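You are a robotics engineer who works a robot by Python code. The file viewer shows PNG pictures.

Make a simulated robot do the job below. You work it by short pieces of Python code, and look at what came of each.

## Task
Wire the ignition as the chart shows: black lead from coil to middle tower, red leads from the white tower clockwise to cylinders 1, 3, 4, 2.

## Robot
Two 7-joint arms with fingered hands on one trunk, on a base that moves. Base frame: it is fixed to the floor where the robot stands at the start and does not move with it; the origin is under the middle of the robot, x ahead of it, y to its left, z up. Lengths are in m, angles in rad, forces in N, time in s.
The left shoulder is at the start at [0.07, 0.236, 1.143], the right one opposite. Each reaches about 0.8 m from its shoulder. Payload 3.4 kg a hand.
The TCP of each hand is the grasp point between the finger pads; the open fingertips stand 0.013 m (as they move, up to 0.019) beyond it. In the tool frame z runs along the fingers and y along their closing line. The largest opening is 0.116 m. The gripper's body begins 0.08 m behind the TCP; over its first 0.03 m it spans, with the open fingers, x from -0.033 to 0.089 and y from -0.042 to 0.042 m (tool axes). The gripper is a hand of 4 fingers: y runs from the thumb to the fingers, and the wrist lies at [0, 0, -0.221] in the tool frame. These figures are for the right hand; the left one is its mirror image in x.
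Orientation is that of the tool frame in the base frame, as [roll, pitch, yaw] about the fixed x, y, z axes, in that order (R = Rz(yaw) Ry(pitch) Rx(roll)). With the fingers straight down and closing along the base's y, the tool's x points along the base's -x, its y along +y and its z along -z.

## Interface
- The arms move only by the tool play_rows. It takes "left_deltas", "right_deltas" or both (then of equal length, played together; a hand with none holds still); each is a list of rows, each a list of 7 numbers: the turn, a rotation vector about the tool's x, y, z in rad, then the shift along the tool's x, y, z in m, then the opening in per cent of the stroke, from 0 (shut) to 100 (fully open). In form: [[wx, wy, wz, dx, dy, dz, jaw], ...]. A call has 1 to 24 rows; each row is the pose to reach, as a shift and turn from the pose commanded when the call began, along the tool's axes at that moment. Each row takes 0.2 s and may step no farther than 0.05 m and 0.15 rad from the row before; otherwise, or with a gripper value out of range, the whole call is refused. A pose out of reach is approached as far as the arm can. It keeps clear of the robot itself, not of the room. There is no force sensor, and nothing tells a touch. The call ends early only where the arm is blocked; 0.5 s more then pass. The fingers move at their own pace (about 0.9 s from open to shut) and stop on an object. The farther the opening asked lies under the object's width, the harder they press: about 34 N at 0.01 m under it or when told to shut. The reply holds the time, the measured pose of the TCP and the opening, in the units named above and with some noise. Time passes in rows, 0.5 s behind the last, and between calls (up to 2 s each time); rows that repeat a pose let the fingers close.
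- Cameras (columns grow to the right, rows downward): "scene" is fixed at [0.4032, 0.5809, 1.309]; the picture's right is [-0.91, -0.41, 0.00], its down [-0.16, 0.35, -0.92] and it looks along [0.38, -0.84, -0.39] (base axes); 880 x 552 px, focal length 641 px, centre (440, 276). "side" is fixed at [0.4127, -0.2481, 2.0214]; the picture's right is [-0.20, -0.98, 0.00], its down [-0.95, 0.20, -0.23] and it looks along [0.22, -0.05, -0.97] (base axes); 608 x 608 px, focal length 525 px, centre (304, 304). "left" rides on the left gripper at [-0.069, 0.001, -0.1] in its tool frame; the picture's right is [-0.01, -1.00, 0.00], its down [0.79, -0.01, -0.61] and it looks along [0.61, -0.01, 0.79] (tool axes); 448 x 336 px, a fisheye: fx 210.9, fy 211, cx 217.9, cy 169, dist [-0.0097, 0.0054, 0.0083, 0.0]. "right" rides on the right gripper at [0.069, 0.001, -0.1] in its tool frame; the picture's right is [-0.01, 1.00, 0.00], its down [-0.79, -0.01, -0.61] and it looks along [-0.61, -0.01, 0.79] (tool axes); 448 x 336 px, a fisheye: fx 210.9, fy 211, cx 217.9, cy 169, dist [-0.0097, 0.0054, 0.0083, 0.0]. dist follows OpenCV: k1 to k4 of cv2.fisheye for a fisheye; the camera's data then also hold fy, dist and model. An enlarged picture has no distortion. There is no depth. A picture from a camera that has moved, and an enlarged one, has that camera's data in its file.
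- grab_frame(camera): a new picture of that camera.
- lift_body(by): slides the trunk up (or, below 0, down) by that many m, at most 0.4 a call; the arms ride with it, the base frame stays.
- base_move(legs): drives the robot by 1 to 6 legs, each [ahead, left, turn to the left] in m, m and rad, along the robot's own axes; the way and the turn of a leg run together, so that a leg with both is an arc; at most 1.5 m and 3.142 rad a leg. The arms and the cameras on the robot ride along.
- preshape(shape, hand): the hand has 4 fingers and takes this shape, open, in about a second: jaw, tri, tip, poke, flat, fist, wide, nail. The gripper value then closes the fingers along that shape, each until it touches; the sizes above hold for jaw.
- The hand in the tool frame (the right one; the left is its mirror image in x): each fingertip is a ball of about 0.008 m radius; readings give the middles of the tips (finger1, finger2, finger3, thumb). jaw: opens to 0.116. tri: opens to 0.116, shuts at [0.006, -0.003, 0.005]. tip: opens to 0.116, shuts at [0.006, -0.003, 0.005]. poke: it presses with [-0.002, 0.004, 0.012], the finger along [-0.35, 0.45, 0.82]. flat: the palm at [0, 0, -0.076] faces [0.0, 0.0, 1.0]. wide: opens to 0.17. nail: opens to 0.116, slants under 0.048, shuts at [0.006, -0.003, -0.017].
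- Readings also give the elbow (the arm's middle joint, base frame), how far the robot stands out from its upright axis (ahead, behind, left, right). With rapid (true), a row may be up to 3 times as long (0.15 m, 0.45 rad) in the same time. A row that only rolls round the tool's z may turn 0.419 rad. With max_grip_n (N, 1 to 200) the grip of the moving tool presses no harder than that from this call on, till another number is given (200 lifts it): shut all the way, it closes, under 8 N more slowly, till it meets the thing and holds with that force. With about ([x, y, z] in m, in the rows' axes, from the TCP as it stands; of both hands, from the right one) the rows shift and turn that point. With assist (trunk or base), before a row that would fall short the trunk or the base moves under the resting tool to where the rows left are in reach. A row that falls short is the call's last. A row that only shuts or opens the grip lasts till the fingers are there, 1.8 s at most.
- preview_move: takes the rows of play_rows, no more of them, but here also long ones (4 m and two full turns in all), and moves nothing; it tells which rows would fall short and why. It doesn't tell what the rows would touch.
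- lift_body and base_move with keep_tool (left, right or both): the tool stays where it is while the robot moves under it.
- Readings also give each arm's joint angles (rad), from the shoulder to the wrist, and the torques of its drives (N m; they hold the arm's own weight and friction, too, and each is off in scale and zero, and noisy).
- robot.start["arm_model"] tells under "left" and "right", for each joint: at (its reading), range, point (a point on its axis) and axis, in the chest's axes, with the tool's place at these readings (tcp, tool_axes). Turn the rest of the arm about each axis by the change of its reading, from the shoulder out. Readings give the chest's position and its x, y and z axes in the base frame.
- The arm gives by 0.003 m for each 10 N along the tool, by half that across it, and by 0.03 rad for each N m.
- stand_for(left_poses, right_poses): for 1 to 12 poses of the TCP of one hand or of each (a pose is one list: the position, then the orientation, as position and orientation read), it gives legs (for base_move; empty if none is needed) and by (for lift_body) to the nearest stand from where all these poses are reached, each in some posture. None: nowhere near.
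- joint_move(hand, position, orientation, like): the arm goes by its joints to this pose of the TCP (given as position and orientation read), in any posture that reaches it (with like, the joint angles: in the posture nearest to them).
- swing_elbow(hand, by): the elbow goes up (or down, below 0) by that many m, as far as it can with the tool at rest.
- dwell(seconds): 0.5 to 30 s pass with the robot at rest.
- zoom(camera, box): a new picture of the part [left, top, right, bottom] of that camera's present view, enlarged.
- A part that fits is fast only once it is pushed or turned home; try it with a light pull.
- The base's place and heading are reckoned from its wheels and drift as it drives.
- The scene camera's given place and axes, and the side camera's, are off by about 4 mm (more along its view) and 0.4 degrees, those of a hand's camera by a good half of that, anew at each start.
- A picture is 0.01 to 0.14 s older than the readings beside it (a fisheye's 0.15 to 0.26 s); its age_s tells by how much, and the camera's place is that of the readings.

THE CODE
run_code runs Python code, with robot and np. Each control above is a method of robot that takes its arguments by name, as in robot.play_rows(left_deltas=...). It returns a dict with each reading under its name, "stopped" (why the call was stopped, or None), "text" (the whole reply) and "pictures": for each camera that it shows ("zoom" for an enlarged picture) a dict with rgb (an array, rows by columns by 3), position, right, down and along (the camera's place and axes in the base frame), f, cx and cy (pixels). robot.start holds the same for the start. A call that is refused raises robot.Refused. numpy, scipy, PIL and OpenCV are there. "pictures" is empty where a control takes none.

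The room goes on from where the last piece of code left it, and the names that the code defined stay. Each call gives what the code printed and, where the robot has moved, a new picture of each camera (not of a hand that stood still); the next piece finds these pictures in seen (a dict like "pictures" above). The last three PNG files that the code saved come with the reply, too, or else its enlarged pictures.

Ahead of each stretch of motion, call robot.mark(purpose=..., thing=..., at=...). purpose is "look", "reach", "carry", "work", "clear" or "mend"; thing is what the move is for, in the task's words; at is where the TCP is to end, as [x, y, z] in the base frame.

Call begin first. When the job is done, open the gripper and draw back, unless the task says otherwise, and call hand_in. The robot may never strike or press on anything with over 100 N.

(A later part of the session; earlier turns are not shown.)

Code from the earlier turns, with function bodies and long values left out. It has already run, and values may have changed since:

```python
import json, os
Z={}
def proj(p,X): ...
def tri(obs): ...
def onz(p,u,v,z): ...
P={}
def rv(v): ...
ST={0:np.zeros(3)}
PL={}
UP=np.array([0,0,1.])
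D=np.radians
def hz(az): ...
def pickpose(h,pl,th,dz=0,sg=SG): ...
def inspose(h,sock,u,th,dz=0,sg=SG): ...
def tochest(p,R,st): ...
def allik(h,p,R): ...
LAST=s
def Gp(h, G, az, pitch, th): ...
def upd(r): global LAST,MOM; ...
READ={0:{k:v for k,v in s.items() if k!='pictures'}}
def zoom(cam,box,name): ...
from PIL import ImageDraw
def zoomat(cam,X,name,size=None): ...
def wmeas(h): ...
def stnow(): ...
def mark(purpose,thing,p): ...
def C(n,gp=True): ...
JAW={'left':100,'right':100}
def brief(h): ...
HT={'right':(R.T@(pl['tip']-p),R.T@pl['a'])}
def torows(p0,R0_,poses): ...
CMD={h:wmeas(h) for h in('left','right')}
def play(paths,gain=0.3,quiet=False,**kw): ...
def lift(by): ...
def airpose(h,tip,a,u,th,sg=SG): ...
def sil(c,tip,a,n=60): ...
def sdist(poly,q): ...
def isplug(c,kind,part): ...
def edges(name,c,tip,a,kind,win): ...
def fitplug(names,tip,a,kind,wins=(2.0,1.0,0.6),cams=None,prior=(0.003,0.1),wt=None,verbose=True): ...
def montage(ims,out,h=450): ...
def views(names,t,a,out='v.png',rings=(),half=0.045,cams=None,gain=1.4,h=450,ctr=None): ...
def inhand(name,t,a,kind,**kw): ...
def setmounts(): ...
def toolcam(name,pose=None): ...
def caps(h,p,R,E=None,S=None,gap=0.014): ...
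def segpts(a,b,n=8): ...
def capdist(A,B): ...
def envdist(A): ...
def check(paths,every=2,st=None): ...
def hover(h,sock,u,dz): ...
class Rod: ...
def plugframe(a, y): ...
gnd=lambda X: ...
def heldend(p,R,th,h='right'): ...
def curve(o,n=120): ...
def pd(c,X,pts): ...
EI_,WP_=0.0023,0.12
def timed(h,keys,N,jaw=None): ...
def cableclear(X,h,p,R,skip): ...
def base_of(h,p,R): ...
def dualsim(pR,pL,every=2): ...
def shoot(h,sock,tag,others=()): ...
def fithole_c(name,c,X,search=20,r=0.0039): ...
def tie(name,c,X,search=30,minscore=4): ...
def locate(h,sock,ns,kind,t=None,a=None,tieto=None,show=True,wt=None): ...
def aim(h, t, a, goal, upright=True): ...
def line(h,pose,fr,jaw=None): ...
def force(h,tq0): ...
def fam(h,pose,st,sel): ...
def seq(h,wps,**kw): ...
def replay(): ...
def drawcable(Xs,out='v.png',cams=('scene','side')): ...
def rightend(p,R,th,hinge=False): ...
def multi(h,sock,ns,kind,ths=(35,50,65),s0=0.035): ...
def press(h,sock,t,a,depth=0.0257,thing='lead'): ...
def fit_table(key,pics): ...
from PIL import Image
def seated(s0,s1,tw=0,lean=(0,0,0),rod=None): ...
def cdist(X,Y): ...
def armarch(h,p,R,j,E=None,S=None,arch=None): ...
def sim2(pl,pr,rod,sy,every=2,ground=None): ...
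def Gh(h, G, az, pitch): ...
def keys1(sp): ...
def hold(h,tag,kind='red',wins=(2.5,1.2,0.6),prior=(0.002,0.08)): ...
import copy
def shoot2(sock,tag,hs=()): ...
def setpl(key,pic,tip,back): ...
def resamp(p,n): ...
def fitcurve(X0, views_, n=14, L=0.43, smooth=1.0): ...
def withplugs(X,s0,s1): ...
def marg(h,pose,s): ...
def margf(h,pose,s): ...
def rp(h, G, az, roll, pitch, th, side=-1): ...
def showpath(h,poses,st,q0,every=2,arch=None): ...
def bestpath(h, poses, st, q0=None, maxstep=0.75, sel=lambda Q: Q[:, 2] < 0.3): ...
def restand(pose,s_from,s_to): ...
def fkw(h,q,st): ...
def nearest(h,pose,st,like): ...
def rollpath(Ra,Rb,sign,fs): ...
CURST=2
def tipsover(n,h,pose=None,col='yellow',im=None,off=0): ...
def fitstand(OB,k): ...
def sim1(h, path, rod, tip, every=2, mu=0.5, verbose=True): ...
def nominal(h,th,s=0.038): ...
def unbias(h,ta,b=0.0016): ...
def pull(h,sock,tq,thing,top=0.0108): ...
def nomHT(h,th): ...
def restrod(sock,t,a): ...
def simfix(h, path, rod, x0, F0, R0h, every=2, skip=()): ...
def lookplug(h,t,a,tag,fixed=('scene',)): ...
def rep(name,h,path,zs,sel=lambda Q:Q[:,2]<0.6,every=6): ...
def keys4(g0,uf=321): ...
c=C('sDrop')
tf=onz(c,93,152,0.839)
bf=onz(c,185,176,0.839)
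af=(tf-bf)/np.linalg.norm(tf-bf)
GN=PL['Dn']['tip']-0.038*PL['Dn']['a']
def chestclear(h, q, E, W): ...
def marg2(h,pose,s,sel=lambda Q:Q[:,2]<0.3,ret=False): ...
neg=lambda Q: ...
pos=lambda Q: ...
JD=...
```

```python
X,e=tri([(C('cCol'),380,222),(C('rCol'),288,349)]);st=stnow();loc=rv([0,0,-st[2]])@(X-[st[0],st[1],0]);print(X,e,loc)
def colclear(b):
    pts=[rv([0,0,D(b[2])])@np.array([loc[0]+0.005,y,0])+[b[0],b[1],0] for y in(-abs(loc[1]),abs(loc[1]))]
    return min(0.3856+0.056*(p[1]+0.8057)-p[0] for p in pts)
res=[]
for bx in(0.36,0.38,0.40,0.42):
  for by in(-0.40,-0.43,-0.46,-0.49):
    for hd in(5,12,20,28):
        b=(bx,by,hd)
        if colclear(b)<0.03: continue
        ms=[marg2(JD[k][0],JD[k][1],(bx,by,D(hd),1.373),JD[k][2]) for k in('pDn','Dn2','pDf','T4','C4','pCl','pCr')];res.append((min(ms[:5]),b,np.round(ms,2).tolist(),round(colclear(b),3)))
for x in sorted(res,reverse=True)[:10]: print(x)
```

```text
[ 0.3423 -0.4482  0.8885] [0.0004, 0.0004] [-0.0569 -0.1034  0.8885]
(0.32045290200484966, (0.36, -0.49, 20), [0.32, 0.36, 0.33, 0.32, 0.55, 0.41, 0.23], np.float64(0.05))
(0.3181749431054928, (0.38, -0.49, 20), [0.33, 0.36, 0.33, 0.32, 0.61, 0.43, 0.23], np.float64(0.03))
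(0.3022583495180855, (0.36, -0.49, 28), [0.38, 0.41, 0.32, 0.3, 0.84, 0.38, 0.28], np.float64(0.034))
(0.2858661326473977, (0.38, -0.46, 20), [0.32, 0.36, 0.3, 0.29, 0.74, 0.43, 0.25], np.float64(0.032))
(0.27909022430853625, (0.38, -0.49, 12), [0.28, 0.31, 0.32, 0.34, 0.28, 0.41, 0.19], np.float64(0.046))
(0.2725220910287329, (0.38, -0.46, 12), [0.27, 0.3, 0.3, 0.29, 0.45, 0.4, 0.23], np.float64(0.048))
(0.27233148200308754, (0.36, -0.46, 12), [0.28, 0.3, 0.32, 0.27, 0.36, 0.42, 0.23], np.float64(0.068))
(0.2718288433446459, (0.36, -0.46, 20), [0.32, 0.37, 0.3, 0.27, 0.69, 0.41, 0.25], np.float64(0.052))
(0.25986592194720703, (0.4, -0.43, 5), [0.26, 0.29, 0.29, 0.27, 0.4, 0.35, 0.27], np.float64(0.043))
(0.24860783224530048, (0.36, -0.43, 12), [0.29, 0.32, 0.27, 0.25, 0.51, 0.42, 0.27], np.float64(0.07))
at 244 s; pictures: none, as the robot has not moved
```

```python
S3=(0.365,-0.47,D(21),st[3])
HTs=dict(HT);HT['left']=nomHT('left',42);HT['right']=nomHT('right',62)
Gf=np.array([0.668,-0.329,0.839]);Gn=Gf+hz(250)*0.464;Gn[2]=0.834
def arch4(Gf,Gn):
    KL=[(0.13,[0.662,-0.333,0.862],68,12,13),(0.27,[0.655,-0.337,0.89],69,30,26),(0.42,[0.648,-0.335,0.93],74,50,42),(0.62,[0.645,-0.32,0.985],92,72,63),(0.82,[0.655,-0.275,1.02],126,86,82)]
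    KR=[(0.457,250,250,13,0.858),(0.441,251,251,26,0.885),(0.41,256,256,42,0.925),(0.342,271,269,63,0.98),(0.25,300,295,82,1.015)]
    L=[(k[0],*rp('left',k[1],k[2],k[3],k[4],42,side=1)) for k in KL]+[(1,*hover('left','T4',253,0.028))]
    R_=[(k[0],*Gh('right',np.r_[(np.array(k[1])+hz(q[1])*q[0])[:2],q[4]],q[2],q[3])) for k,q in zip(KL,KR)]+[(1,*hover('right','C4',320,0.03))]
    return L,R_
CM0=copy.deepcopy(CMD);J0=dict(JAW);CMD['left']=Gp('left',Gf,68,0,42);CMD['right']=Gp('right',Gn,250,0,62);JAW.update(left=0,right=0)
L,R_=arch4(Gf,Gn);N=26;pl4=timed('left',L,N);pr4=timed('right',R_,N)
st=S3
rep('L','left',[(*CMD['left'],0)]+pl4,(1.373,),sel=lambda Q:(Q[:,2]<0.6),every=4);rep('R','right',[(*CMD['right'],0)]+pr4,(1.373,),sel=lambda Q:(Q[:,2]<0.6)&(Q[:,5]>0),every=4)
rodD=Rod(EI_,WP_);x0,F0=base_of('left',*CMD['left']);p,R=CMD['right'];e=p+R@HT['right'][0];rodD.init([x0,(x0+e)/2+UP*0.005,e],F0);sy=np.sign(R[:,1]@CMD['left'][1][:,1])
oo=sim2(pl4,pr4,rodD,sy,every=2,ground=gnd)
print([envdist(caps('left',*q[:2]))[:1] for q in pl4[::2]],[envdist(caps('right',*q[:2]))[:1] for q in pr4[::2]],[capdist(caps('left',*a[:2]),caps('right',*b[:2]))[0] for a,b in zip(pl4[::2],pr4[::2])])
CMD.update(CM0);JAW.update(J0);HT.update(HTs);st=stnow()
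```

```text
left max step 0.015 0.178
right max step 0.049 0.112
L 1.373 cost 80 min margin 0.24 max step 0.13 [[0.8, -0.1, -2.0, 1.2, 0.5, -1.7, -2.1], [1.0, 0.1, -2.1, 1.7, 0.5, -1.5, -1.8], [0.8, 0.5, -1.9, 2.0, 0.1, -1.4, -1.6], [0.4, 0.7, -1.6, 2.2, -0.3, -1.3, -1.3], [0.0, 0.6, -1.3, 2.3, -0.6, -1.4, -1.0], [-0.2, 0.3, -1.1, 2.2, -0.9, -1.5, -0.6], [-0.3, -0.1, -0.8, 2.0, -1.1, -1.7, -0.3], [-0.2, -0.1, -0.8, 1.8, -1.1, -1.8, -0.2]]
R 1.373 no IK [11, 12, 13, 14, 15, 16, 17]
0 pivot L -0.015 R 0.012 F 0.33 apex [ 0.66 -0.36  0.84] arch {'K': 0.207, '1': 0.229, '3': 0.226} (0.111, 'cam', 'K') (0.341, 'wrist', 'K') own (0.032, 'tip') (0.021, 'box')
2 pivot L -0.023 R 0.021 F 0.36 apex [ 0.65 -0.37  0.86] arch {'K': 0.197, '1': 0.221, '3': 0.218} (0.088, 'cam', 'K') (0.359, 'wrist', 'K') own (0.032, 'tip') (0.029, 'tip')
4 pivot L -0.024 R 0.024 F 0.50 apex [ 0.64 -0.38  0.88] arch {'K': 0.188, '1': 0.212, '3': 0.211} (0.07, 'cam', 'K') (0.38, 'wrist', 'K') own (0.032, 'tip') (0.029, 'tip')
6 pivot L -0.005 R 0.010 F 0.57 apex [ 0.6  -0.43  0.92] arch {'K': 0.179, '1': 0.204, '3': 0.203} (0.062, 'cam', 'K') (0.401, 'wrist', 'K') own (0.031, 'tip') (0.026, 'box')
8 pivot L -0.001 R 0.001 F 0.50 apex [ 0.58 -0.54  0.99] arch {'K': 0.168, '1': 0.194, '3': 0.194} (0.071, 'cam', 'K') (0.42, 'wrist', '3') own (0.032, 'tip') (0.015, 'box')
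10 pivot L -0.001 R 0.002 F 0.45 apex [ 0.6  -0.53  1.03] arch {'K': 0.156, '1': 0.183, '3': 0.183} (0.077, 'prox', 'K') (0.428, 'wrist', '3') own (0.032, 'tip') (0.017, 'box')
12 pivot L -0.001 R 0.002 F 0.42 apex [ 0.62 -0.52  1.07] arch {'K': 0.145, '1': 0.173, '3': 0.173} (0.07, 'prox', 'K') (0.427, 'wrist', '3') own (0.032, 'tip') (0.017, 'box')
14 pivot L -0.000 R 0.002 F 0.41 apex [ 0.64 -0.5   1.1 ] arch {'K': 0.135, '1': 0.161, '3': 0.163} (0.07, 'prox', 'K') (0.418, 'wrist', '3') own (0.032, 'tip') (0.018, 'box')
16 pivot L 0.001 R 0.001 F 0.40 apex [ 0.67 -0.47  1.14] arch {'K': 0.123, '1': 0.148, '3': 0.148} (0.076, 'prox', 'K') (0.39, 'box', '3') own (0.032, 'tip') (0.018, 'box')
18 pivot L 0.001 R -0.001 F 0.40 apex [ 0.7  -0.43  1.17] arch {'K': 0.105, '1': 0.129, '3': 0.125} (0.072, 'prox', 'K') (0.318, 'prox', '3') own (0.032, 'tip') (0.017, 'box')
20 pivot L 0.002 R -0.001 F 0.39 apex [ 0.72 -0.38  1.19] arch {'K': 0.083, '1': 0.106, '3': 0.1} (0.061, 'tip', 'K') (0.236, 'prox', '3') own (0.032, 'tip') (0.017, 'box')
22 pivot L 0.003 R -0.005 F 0.40 apex [ 0.74 -0.33  1.2 ] arch {'K': 0.06, '1': 0.081, '3': 0.075} (0.041, 'tip', 'K') (0.155, 'prox', '3') own (0.032, 'tip') (0.013, 'box')
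24 pivot L 0.003 R -0.009 F 0.42 apex [ 0.75 -0.27  1.2 ] arch {'K': 0.037, '1': 0.054, '3': 0.04} (0.019, 'tip', 'K') (0.072, 'prox', '3') own (0.032, 'tip') (0.01, 'box')
25 pivot L 0.003 R -0.010 F 0.42 apex [ 0.75 -0.26  1.2 ] arch {'K': 0.033, '1': 0.048, '3': 0.031} (0.014, 'tip', 'K') (0.054, 'prox', '3') own (0.032, 'tip') (0.009, 'box')
[(0.0035,), (0.0159,), (0.0289,), (0.0434,), (0.0456,), (0.0432,), (0.0478,), (0.0564,), (0.063,), (0.0655,), (0.0618,), (0.0455,), (0.0254,)] [(0.0115,), (0.0263,), (0.0413,), (0.057,), (0.0772,), (0.0995,), (0.1225,), (0.1449,), (0.1599,), (0.1717,), (0.1238,), (0.0797,), (0.0471,)] [0.036, 0.076, 0.117, 0.159, 0.199, 0.238, 0.254, 0.267, 0.255, 0.214, 0.177, 0.14, 0.099]
at 244 s; pictures: none, as the robot has not moved
```

```python
HTs=dict(HT);HT['left']=nomHT('left',42);HT['right']=nomHT('right',62)
def arch4(dG=np.zeros(3),az0=68,azr=250):
    KL=[(0.12,[0.664,-0.333,0.860],az0+1,12,12),(0.25,[0.658,-0.336,0.882],az0+6,28,24),(0.40,[0.652,-0.336,0.912],86,46,38),(0.60,[0.648,-0.325,0.96],106,68,56),(0.81,[0.655,-0.28,1.015],134,86,77)]
    KR=[(0.457,azr+2,azr+2,14,0.853),(0.441,azr+7,azr+7,28,0.864),(0.409,268,268,46,0.878),(0.338,287,286,69,0.905),(0.25,309,306,88,0.975)]
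    KL=[(k[0],np.array(k[1])+dG*f,*k[2:]) for k,f in zip(KL,(1,0.8,0.5,0.2,0))]
    L=[(k[0],*rp('left',k[1],k[2],k[3],k[4],42,side=1)) for k in KL]+[(1,*hover('left','T4',253,0.028))]
    R_=[(k[0],*Gh('right',np.r_[(np.array(k[1])+hz(q[1])*q[0])[:2],q[4]],q[2],q[3])) for k,q in zip(KL,KR)]+[(1,*hover('right','C4',322,0.03))]
    return L,R_
CM0=copy.deepcopy(CMD);J0=dict(JAW);CMD['left']=Gp('left',Gf,68,0,42);CMD['right']=Gp('right',Gn,250,0,62);JAW.update(left=0,right=0)
L,R_=arch4();N=30;pl4=timed('left',L,N);pr4=timed('right',R_,N)
st=S3
rep('L','left',[(*CMD['left'],0)]+pl4,(1.373,),sel=lambda Q:(Q[:,2]<0.6),every=5);rep('R','right',[(*CMD['right'],0)]+pr4,(1.373,),sel=lambda Q:(Q[:,2]<0.6)&(Q[:,5]>0),every=5)
rodD=Rod(EI_,WP_);x0,F0=base_of('left',*CMD['left']);p,R=CMD['right'];e=p+R@HT['right'][0];rodD.init([x0,(x0+e)/2+UP*0.005,e],F0);sy=np.sign(R[:,1]@CMD['left'][1][:,1])
oo=sim2(pl4,pr4,rodD,sy,every=3,ground=gnd)
print([envdist(caps('left',*q[:2]))[0] for q in pl4[::2]],[envdist(caps('right',*q[:2]))[0] for q in pr4[::2]],[capdist(caps('left',*a[:2]),caps('right',*b[:2]))[0] for a,b in zip(pl4[::2],pr4[::2])])
CMD.update(CM0);JAW.update(J0);HT.update(HTs);st=stnow()
```

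```text
left max step 0.014 0.142
right max step 0.036 0.088
L 1.373 cost 76 min margin 0.25 max step 0.14 [[0.2, -0.1, -1.2, 1.2, -0.5, -1.7, -2.7], [0.0, 0.2, -1.1, 1.7, -0.4, -1.6, -2.6], [-0.0, 0.4, -1.1, 2.0, -0.4, -1.4, -2.1], [-0.1, 0.4, -1.2, 2.1, -0.6, -1.4, -1.4], [-0.3, 0.2, -1.1, 2.1, -0.9, -1.5, -0.9], [-0.4, -0.0, -0.9, 2.0, -1.2, -1.6, -0.5], [-0.2, -0.1, -0.8, 1.8, -1.1, -1.8, -0.2], [-0.2, -0.1, -0.8, 1.8, -1.1, -1.8, -0.2]]
R 1.373 cost 86 min margin 0.19 max step 0.37 [[0.7, 0.7, -2.2, 1.7, -2.0, 1.6, 2.2], [0.7, 1.0, -2.1, 2.1, -2.4, 1.5, 2.2], [0.3, 1.4, -1.6, 2.2, -2.7, 1.3, 1.8], [0.1, 1.5, -1.1, 2.2, -2.4, 0.9, 1.2], [1.1, 1.3, -1.8, 1.9, -1.8, 0.8, 0.6], [1.2, 0.9, -1.7, 1.6, -1.3, 1.0, 0.3], [1.2, 0.3, -1.6, 1.1, -1.3, 1.2, 0.1], [1.2, 0.3, -1.6, 1.1, -1.3, 1.2, 0.1]]
0 pivot L -0.015 R 0.012 F 0.29 apex [ 0.66 -0.35  0.84] arch {'K': 0.207, '1': 0.23, '3': 0.226} (0.112, 'cam', 'K') (0.341, 'wrist', 'K') own (0.032, 'tip') (0.02, 'box')
3 pivot L -0.024 R 0.023 F 0.42 apex [ 0.65 -0.37  0.87] arch {'K': 0.195, '1': 0.219, '3': 0.216} (0.082, 'cam', 'K') (0.371, 'wrist', 'K') own (0.032, 'tip') (0.029, 'tip')
6 pivot L -0.015 R 0.019 F 0.58 apex [ 0.64 -0.39  0.89] arch {'K': 0.185, '1': 0.21, '3': 0.208} (0.069, 'cam', 'K') (0.402, 'wrist', 'K') own (0.031, 'tip') (0.027, 'tip')
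9 pivot L -0.001 R 0.001 F 0.51 apex [ 0.62 -0.54  0.97] arch {'K': 0.174, '1': 0.2, '3': 0.198} (0.085, 'cam', 'K') (0.422, 'wrist', '3') own (0.032, 'tip') (0.014, 'box')
12 pivot L -0.002 R 0.002 F 0.45 apex [ 0.65 -0.52  1.  ] arch {'K': 0.161, '1': 0.188, '3': 0.186} (0.082, 'prox', 'K') (0.427, 'wrist', '3') own (0.032, 'tip') (0.017, 'box')
15 pivot L -0.002 R 0.000 F 0.44 apex [ 0.68 -0.5   1.05] arch {'K': 0.146, '1': 0.174, '3': 0.172} (0.082, 'prox', 'K') (0.409, 'wrist', '3') own (0.032, 'tip') (0.016, 'box')
18 pivot L -0.001 R -0.001 F 0.42 apex [ 0.71 -0.47  1.09] arch {'K': 0.13, '1': 0.158, '3': 0.157} (0.089, 'prox', 'K') (0.375, 'prox', '3') own (0.032, 'tip') (0.016, 'box')
21 pivot L 0.000 R -0.002 F 0.42 apex [ 0.73 -0.41  1.14] arch {'K': 0.106, '1': 0.132, '3': 0.127} (0.081, 'tip', 'K') (0.283, 'prox', '3') own (0.032, 'tip') (0.015, 'box')
24 pivot L 0.002 R -0.004 F 0.42 apex [ 0.75 -0.36  1.17] arch {'K': 0.079, '1': 0.103, '3': 0.096} (0.058, 'tip', 'K') (0.191, 'prox', '3') own (0.032, 'tip') (0.014, 'box')
27 pivot L 0.003 R -0.009 F 0.42 apex [ 0.75 -0.29  1.19] arch {'K': 0.047, '1': 0.067, '3': 0.053} (0.029, 'tip', 'K') (0.096, 'prox', '3') own (0.032, 'tip') (0.01, 'box')
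29 pivot L 0.003 R -0.010 F 0.42 apex [ 0.75 -0.26  1.2 ] arch {'K': 0.033, '1': 0.048, '3': 0.032} (0.014, 'tip', 'K') (0.052, 'prox', '3') own (0.032, 'tip') (0.009, 'box')
[0.0032, 0.0137, 0.0236, 0.0335, 0.0449, 0.0443, 0.0441, 0.0488, 0.0558, 0.0624, 0.068, 0.0679, 0.0603, 0.0426, 0.0245] [0.0111, 0.0226, 0.0302, 0.0358, 0.0417, 0.0481, 0.0554, 0.0636, 0.0714, 0.0816, 0.1023, 0.0776, 0.0585, 0.0478, 0.0407] [0.035, 0.072, 0.11, 0.15, 0.187, 0.221, 0.25, 0.266, 0.276, 0.255, 0.231, 0.199, 0.165, 0.132, 0.098]
at 244 s; pictures: none, as the robot has not moved
```

```python
def drive(S,purpose,thing,at,**kw):
    global CURST
    st=stnow();th_=S[2]-st[2];dxy=rv([0,0,-st[2]])[:2,:2]@(np.array(S[:2])-st[:2])
    Mx=np.array([[np.sin(th_),-(1-np.cos(th_))],[1-np.cos(th_),np.sin(th_)]])/th_ if abs(th_)>1e-4 else np.eye(2);leg=np.linalg.solve(Mx,dxy);print(leg,th_)
    mark(purpose,thing,at);loc={h:restand(CMD[h],st,(0,0,0,st[3])) for h in CMD}
    r=robot.base_move(legs=[[float(leg[0]),float(leg[1]),float(th_)]],**kw)
    k=max(ST)+1;ST[k]=ST[CURST].copy();CURST=k;upd(r);print(r['robot x, y, heading'],stnow(),r['stopped'])
    for h in CMD: CMD[h]=wmeas(h);brief(h)
    return r
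for f in(0.25,0.5,0.75,1):
    s=np.array(st)+(np.array(S3)-np.array(st))*f;q=restand(CMD['right'],st,s);print(q[0].round(3),envdist(caps('right',*q)),armarch('right',*q,0))
r=drive(S3,'mend','red lead for cylinder 4 (dropped)',restand(CMD['right'],st,S3)[0])
```

```text
[ 0.703 -0.277  1.004] (0.0524, 'tip', 'cover') (0.044, 'palm', '3')
[ 0.711 -0.323  1.004] (0.0478, 'tip', 'cover') (0.083, 'prox', '3')
[ 0.719 -0.37   1.004] (0.0506, 'tip', 'cover') (0.113, 'prox', '3')
[ 0.726 -0.416  1.004] (0.0802, 'tip', 'cover') (0.152, 'prox', '3')
[-0.0387 -0.1363] -0.1295927463893839
[0.3658, -0.4696, 0.374] (np.float64(0.3638415877210731), np.float64(-0.4715298568261619), np.float64(0.3611118893081931), np.float64(1.3743999999999998)) None
left t 245.5 p [ 0.4369 -0.0926  0.9297] rpy [-3.138  -0.265  -0.3779] gap 0.0279 q [ 1.11   1.82  -2.26   2.347  0.548 -0.504 -1.332] tq [1.23, 2.64, 2.43, 2.21, -0.03, 0.12, -0.11] chest z 1.3744
  tips [[-0.0187, 0.0222, 0.0059], [0.0187, 0.0222, 0.0048], [0.0194, -0.0222, 0.0049], [-0.0186, -0.0224, 0.0046]]
right t 245.5 p [ 0.724  -0.4155  1.0047] rpy [ 3.141   0.678  -0.7539] gap 0.0 q [ 0.387  0.67  -0.733  1.827 -1.738  1.466  0.269] tq [10.83, 1.24, 5.46, 3.5, 0.4, -0.05, 0.03] chest z 1.3744
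  tips [[0.0195, 0.0059, 0.0044], [-0.0186, 0.0034, 0.0043], [-0.0187, -0.0055, 0.0035], [0.0181, -0.0033, 0.0025]]
at 245 s; pictures: scene, right, left, side
```

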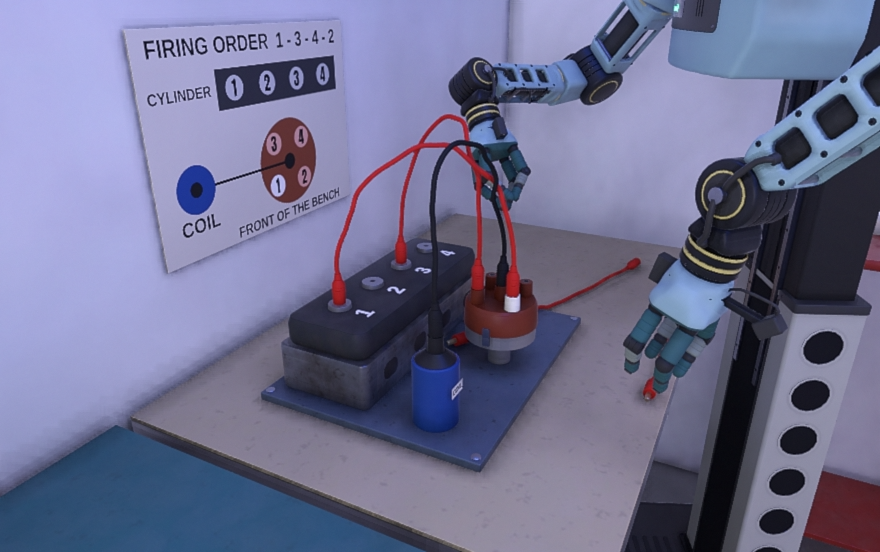

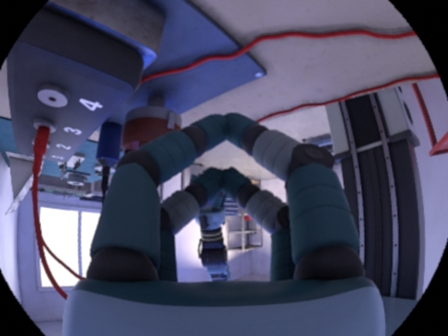

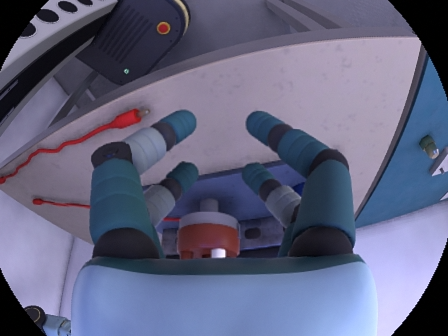

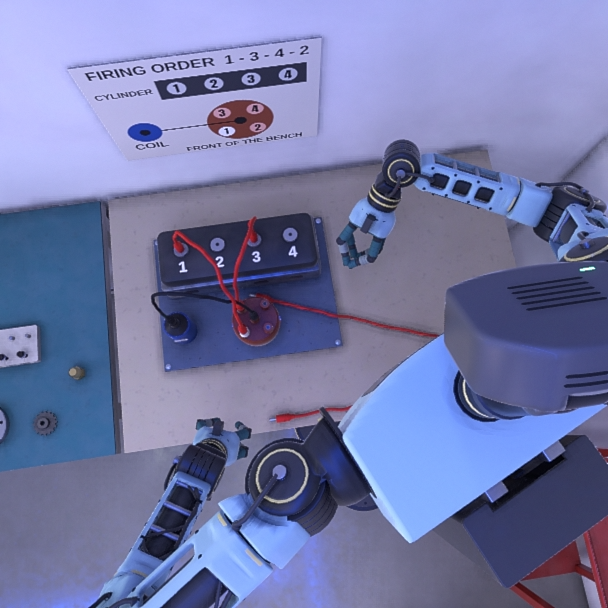

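```python
def marks(lm,tag,size=60):
    ims=[];ns=[]
    for cam,k,X in lm:
        n=f'{cam[0]}{tag}{k}';zoomat(cam,X,n,size);os.remove(n+'.png');im=Image.fromarray(Z[n]['rgb']).copy();im=im.point(lambda v:min(255,int(v*1.3)));d=ImageDraw.Draw(im);uv=proj(C(n),X);print(n,uv.round(1))
        d.line([uv[0]-8,uv[1],uv[0]+8,uv[1]],fill='lime');d.line([uv[0],uv[1]-8,uv[0],uv[1]+8],fill='lime');ims.append(im);ns.append(n)
    montage(ims,'v1.png',448);return ns
ns=marks([('right','C4',P['C4']),('right','S_fr',P['S_fr']),('left','Cl',PL['Cl']['tip']),('left','S_fl',P['S_fl'])],'S3')
zoomat('side',CMD['right'][0],'sS3r',70);zoomat('side',CMD['left'][0],'sS3l',70);os.remove('sS3r.png');os.remove('sS3l.png');montage([tipsover('sS3r','right'),tipsover('sS3l','left')],'v2.png',608)
```

```text
rS3C4 [267.3 253.7]
rS3S_fr [207.8 251.9]
lS3Cl [243.3 246.8]
lS3S_fl [201.  227.3]
at 245 s; pictures: v1.png, v2.png
```

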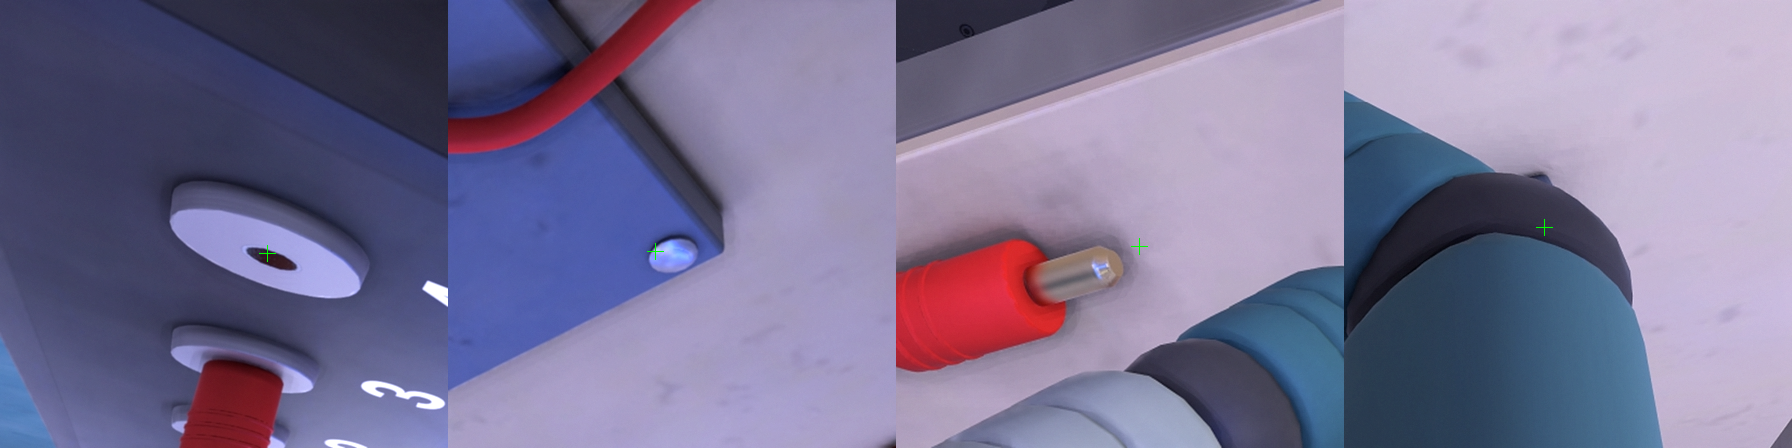

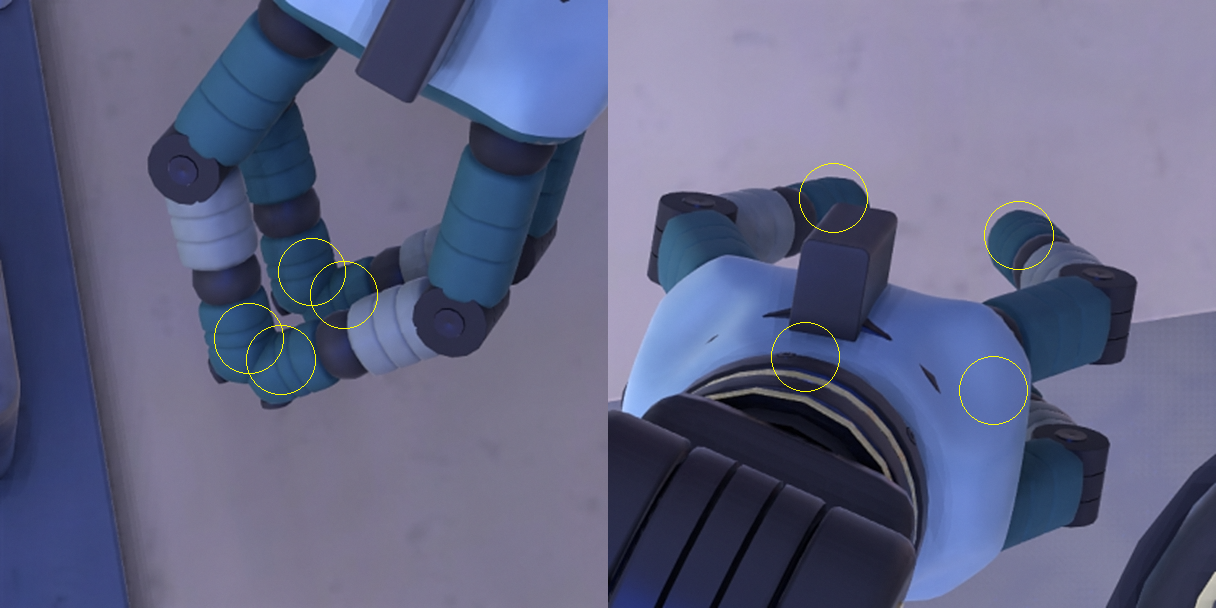

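```python
ST[CURST],x_=fitstand([('rS3C4',P['C4'],(272,258)),('rS3S_fr',P['S_fr'],(225,256)),('lS3Cl',PL['Cl']['tip'],(221,269))],CURST);print(ST[CURST])
for h in CMD: CMD[h]=wmeas(h)
st=stnow();print(st)
gN=Gp('right',GN,253.3,0,62);hovN=(gN[0]+UP*0.022,gN[1])
p,R=CMD['right']
wR=[(*Gp('right',[0.70,-0.53,0.935],295,75,58),20),(*Gp('right',[0.62,-0.62,0.89],270,42,62),26),(*Gp('right',[0.55,-0.648,0.865],256,10,62),26),(*hovN,26)]
waitL=Gp('left',[0.545,-0.215,0.935],72,12,42)
wL=[(*Gp('left',[0.50,-0.15,0.93],100,50,55),24),(*waitL,25)]
pr_=seq('right',wR);pl_=seq('left',wL,N=len(pr_));print(len(pr_))
o=showpath('right',pr_,st,LAST['right_joint angles'],every=3);o=showpath('left',pl_,st,LAST['left_joint angles'],every=3)
print([capdist(caps('left',*a[:2]),caps('right',*b[:2]))[0] for a,b in zip(pl_[::2],pr_[::2])],capdist(caps('left',*waitL),caps('right',*gN)))
print(robot.preview_move(left_deltas=torows(*CMD['left'],pl_),right_deltas=torows(*CMD['right'],pr_))['text'][:400])
```

```text
[-0.0006  0.0053 -0.0024  0.001  -0.0003 -0.0018 -0.0026 -0.0028 -0.0017 -0.001   0.0004 -0.0008  0.0015  0.0023 -0.0007] [ 0.1 -0.3 -0.2 -0.3  0.  -0.5 -0.1  0.5 -0.1  1.  -0.3 -1.8 -0.9 -0.9 -0.6 -1.   0.4 -0.8  0.5  0.8 -0.2]
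[-0.0026  0.0117 -0.0153]
(np.float64(0.3630190884902273), np.float64(-0.46650752701059733), np.float64(0.35868674465471545), np.float64(1.3744))
17
0 [ 0.723 -0.432  0.994] ([0.3, 0.7, -0.7, 1.9, -1.8, 1.4, 0.3], 0.56, 0.06, [0.65, -0.79, 1.17]) (0.083, 'tip', 'cover') (0.17, 'prox', '3')
3 [ 0.712 -0.534  0.941] ([0.1, 1.1, -0.7, 2.1, -2.0, 1.2, 0.6], 0.39, 0.14, [0.62, -0.87, 1.23]) (0.103, 'tip', 'table') (0.276, 'prox', '3')
6 [ 0.68  -0.594  0.917] ([-0.1, 1.1, -0.7, 2.3, -2.4, 1.3, 1.0], 0.26, 0.15, [0.6, -0.88, 1.23]) (0.0851, 'tip', 'table') (0.315, 'wrist', '3')
9 [ 0.628 -0.633  0.903] ([-0.0, 1.0, -1.0, 2.3, -2.7, 1.7, 1.5], 0.15, 0.14, [0.6, -0.86, 1.2]) (0.0667, 'tip', 'table') (0.306, 'wrist', '3')
12 [ 0.579 -0.651  0.892] ([0.2, 0.8, -1.4, 2.1, -2.6, 2.0, 1.8], 0.05, 0.16, [0.62, -0.81, 1.17]) (0.0503, 'tip', 'table') (0.27, 'wrist', 'K')
15 [ 0.538 -0.654  0.874] ([0.6, 0.5, -1.9, 1.6, -2.1, 1.9, 2.2], 0.09, 0.2, [0.67, -0.71, 1.16]) (0.0282, 'tip', 'table') (0.221, 'wrist', 'K')
16 [ 0.533 -0.652  0.868] ([0.6, 0.4, -1.9, 1.5, -2.0, 1.9, 2.2], 0.12, 0.1, [0.67, -0.69, 1.16]) (0.022, 'tip', 'table') (0.215, 'wrist', 'K')
0 [ 0.439 -0.088  0.93 ] ([1.1, 1.8, -2.2, 2.3, 0.6, -0.5, -1.4], 0.17, 0.07, [0.21, 0.02, 1.38]) (0.0943, 'tip', 'table') (0.176, 'box', '1')
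3 [ 0.455 -0.095  0.931] ([1.2, 1.7, -2.2, 2.4, 0.7, -0.7, -1.6], 0.15, 0.08, [0.24, 0.03, 1.36]) (0.0962, 'tip', 'table') (0.149, 'prox', '1')
6 [ 0.473 -0.11   0.933] ([-0.6, 1.4, -0.3, 2.4, 0.7, -1.0, -2.0], 0.14, 0.2, [0.24, 0.03, 1.31]) (0.1007, 'tip', 'table') (0.11, 'prox', '1')
9 [ 0.494 -0.129  0.936] ([-0.3, 1.1, -0.5, 2.4, 0.6, -1.4, -2.3], 0.15, 0.11, [0.24, 0.0, 1.25]) (0.066, 'prox', 'cap') (0.075, 'prox', '1')
12 [ 0.518 -0.156  0.941] ([-0.1, 0.9, -0.8, 2.4, 0.2, -1.7, -2.5], 0.15, 0.15, [0.27, -0.03, 1.19]) (0.0415, 'prox', 'cap') (0.052, 'prox', '1')
15 [ 0.545 -0.195  0.948] ([0.1, 0.7, -1.2, 2.3, -0.1, -1.9, -2.6], 0.1, 0.1, [0.32, -0.06, 1.15]) (0.0304, 'prox', 'T2') (0.04, 'prox', '1')
16 [ 0.549 -0.202  0.949] ([0.1, 0.7, -1.2, 2.2, -0.1, -1.9, -2.6], 0.08, 0.05, [0.32, -0.07, 1.14]) (0.0289, 'tip', 'cap') (0.044, 'prox', '1')
[0.379, 0.422, 0.443, 0.417, 0.354, 0.282, 0.202, 0.14, 0.119] (0.128, 'box', 'wrist')
every row is in reach
left fingertips at the last pose, as now bent (base frame): [[0.533, -0.182, 0.955], [0.523, -0.214, 0.936], [0.565, -0.227, 0.936], [0.575, -0.196, 0.956]]
right fingertips at the last pose, as now bent (base frame): [[0.53, -0.67, 0.882], [0.537, -0.652, 0.849], [0.546, -0.655, 0.849], [0.539, -0.67, 0.883]]
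at 245 s; pictures: scene, side
```

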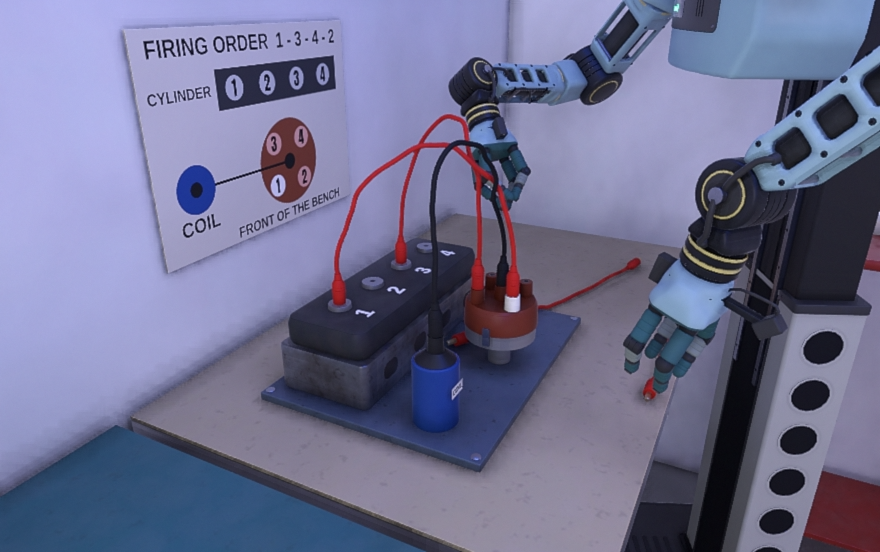

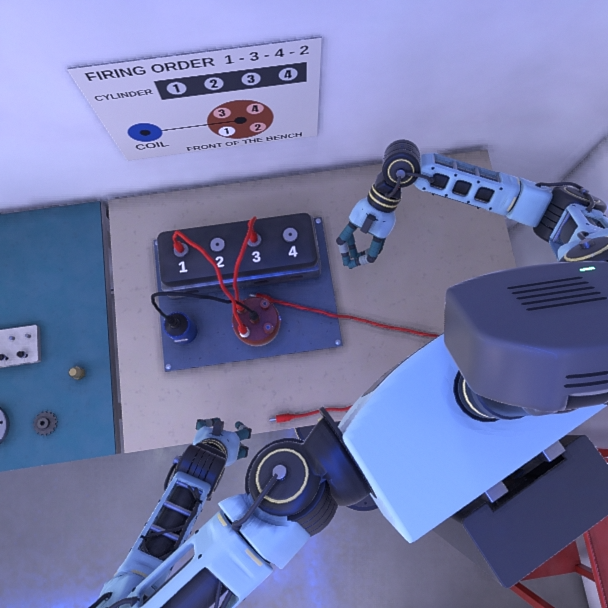

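```python
mark('mend','red lead for cylinder 4, free plug',gN[0])
r=play({'right':pr_+[pr_[-1]]},gain=0.5)
t1,a1=lookplug('right',PL['Dn']['tip'],PL['Dn']['a'],'N0',('scene',));print(np.degrees(np.arctan2(a1[1],a1[0]))%360)
```

```text
err [ 0.0003  0.0027 -0.0007] [0.0002 0.0002 0.0044]
right t 249.5 p [ 0.5337 -0.6497  0.8669] rpy [ 3.141  -1.082  -1.8573] gap 0.0302 q [ 0.438  0.459 -1.709  1.543 -2.162  2.016  2.115] tq [4.82, 0.28, 2.83, 3.38, 0.25, 0.61, 0.01] chest z 1.3751
  tips [[0.0189, 0.0231, 0.006], [-0.0184, 0.0225, 0.0044], [-0.019, -0.0224, 0.0054], [0.0195, -0.0227, 0.0052]]
plug tip [ 0.5204 -0.683   0.8244] axis [-0.304  -0.9521 -0.0334] n {'rN0': 156} med 0.18
hand cam: plug - expected [-0.0025  0.0019  0.0009]
252.28945221102146
at 250 s; pictures: scene, right, side, v1.png, v2.png
```

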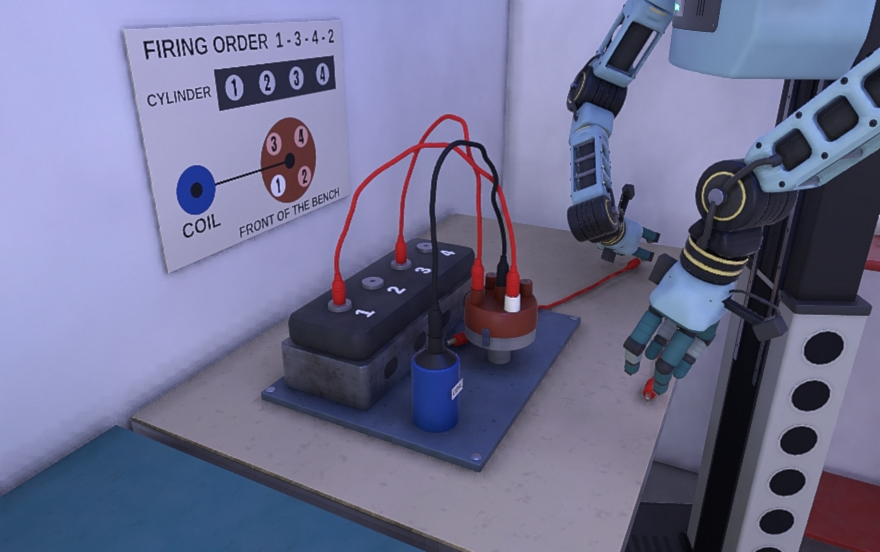

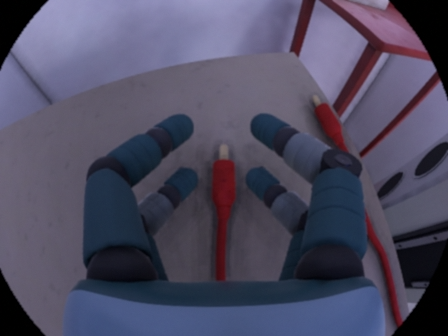

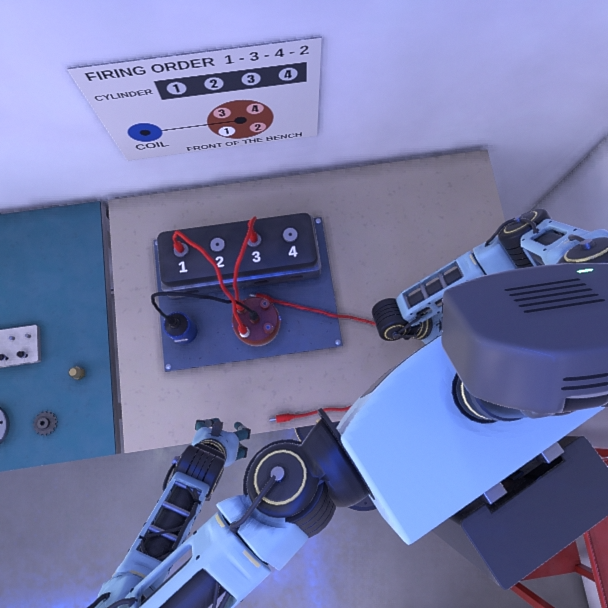

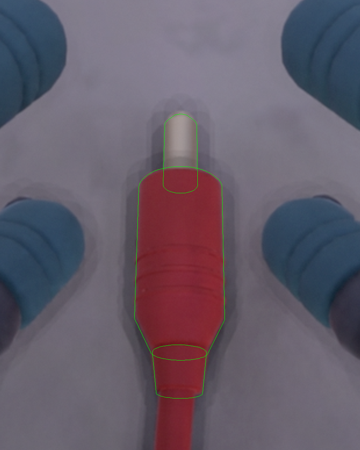

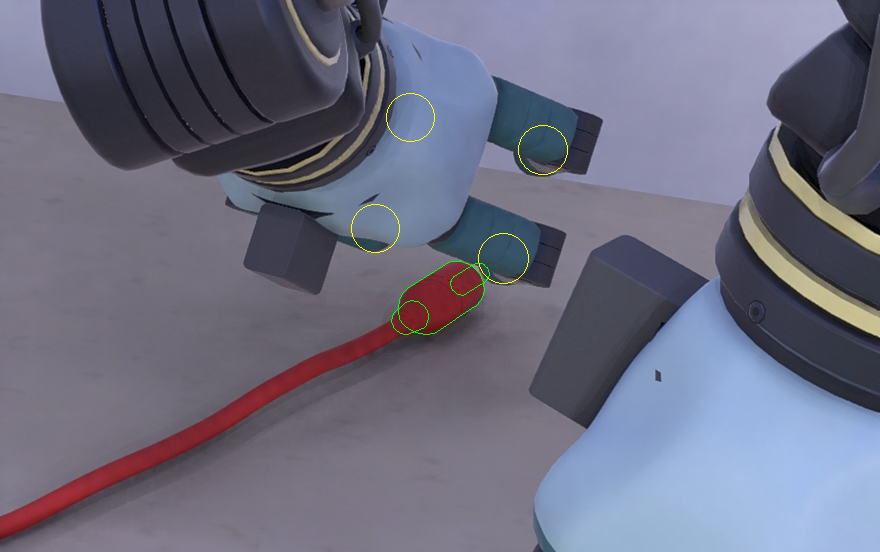

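```python
gN2=Gp('right',GN+[-0.0022,0.0017,0.0001]-PL['Dn']['a']*0.0005,252.7,0,62)
r=play({'right':line('right',gN2,[0.3,0.7,1,1],jaw=24)+[(*gN2,0)]},gain=0)
HT['right']=nominal('right',62,0.0385);hr=hold('right','N1',wins=(2,1.2,0.6),prior=(0.002,0.05))
```

```text
err [0.0001 0.0019 0.0012] [-0.0061  0.0002 -0.0014]
right t 252.4 p [ 0.5314 -0.6483  0.8469] rpy [-3.138  -1.088  -1.8773] gap 0.0036 q [ 0.492  0.403 -1.808  1.429 -2.091  1.918  2.112] tq [4.89, -0.63, 2.52, 2.59, 0.13, -0.18, -0.05] chest z 1.3736
  tips [[0.019, 0.0046, 0.0037], [-0.0194, 0.0127, 0.0035], [-0.0192, -0.0134, 0.0045], [0.0188, -0.0035, 0.0023]]
plug tip [-0.003   0.0021  0.0405] axis [0.4462 0.0281 0.8945] n {'rN1': 96} med 0.31
grip s 0.0229 toward camera -0.0015 lateral 0.001 theta 63.5
at 252 s; pictures: scene, right, side, right_v.png
```

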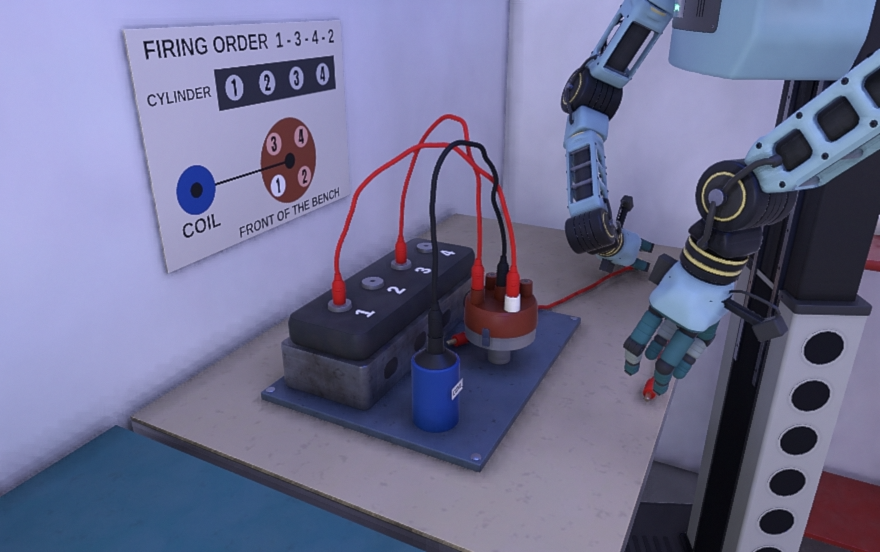

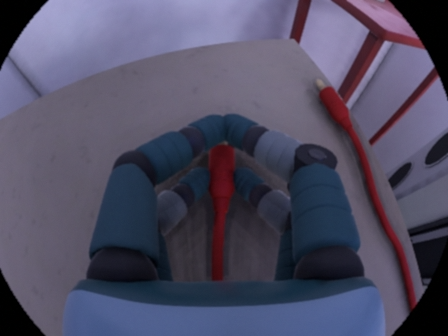

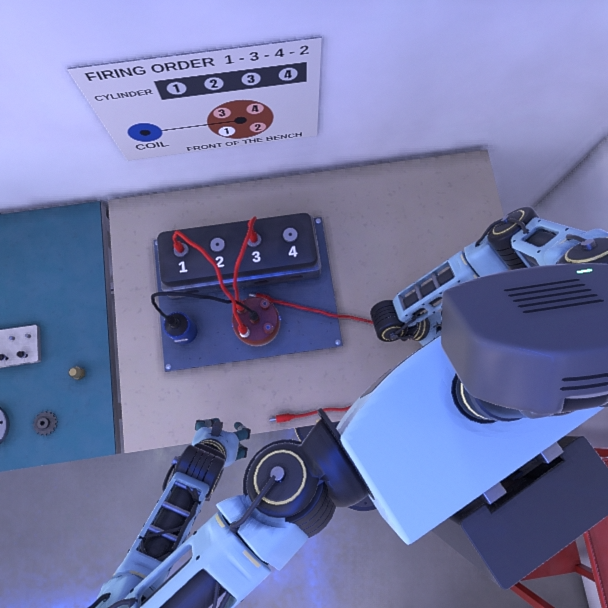

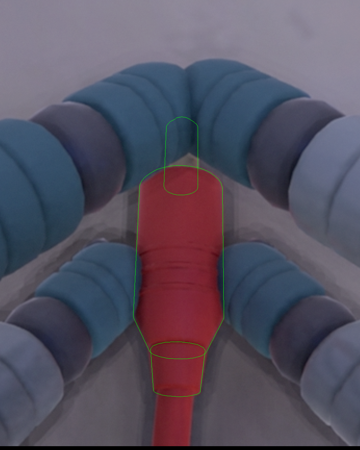

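```python
HT['right']=unbias('right',hr,0.0013);p,R=CMD['right'];g=(p+hz(251)*0.122+UP*0.008,R)
pth=seq('right',[(p+hz(251)*0.03+UP*0.006,R,0),(*g,0)],dp=0.03)
mark('mend','red lead for cylinder 4',g[0]);r=play({'right':pth+[pth[-1]]},gain=0.3)
zoomat('side',np.array([0.672,-0.32,0.839]),'sDf3',70);zoomat('scene',np.array([0.672,-0.32,0.839]),'cDf3')
```

```text
err [-0.0004  0.0019 -0.    ] [-0.0027  0.0011 -0.0001]
right t 254.2 p [ 0.4912 -0.7637  0.8537] rpy [ 3.141  -1.085  -1.8723] gap 0.0038 q [ 0.532  0.677 -2.066  1.691 -2.128  1.709  2.227] tq [3.18, 2.58, 0.94, 2.92, 0.43, 0.7, 0.0] chest z 1.3742
  tips [[0.019, 0.0046, 0.0037], [-0.0194, 0.0127, 0.0035], [-0.0192, -0.0134, 0.0045], [0.0188, -0.0035, 0.0023]]
at 254 s; pictures: scene, right, side, sDf3.png, cDf3.png
```

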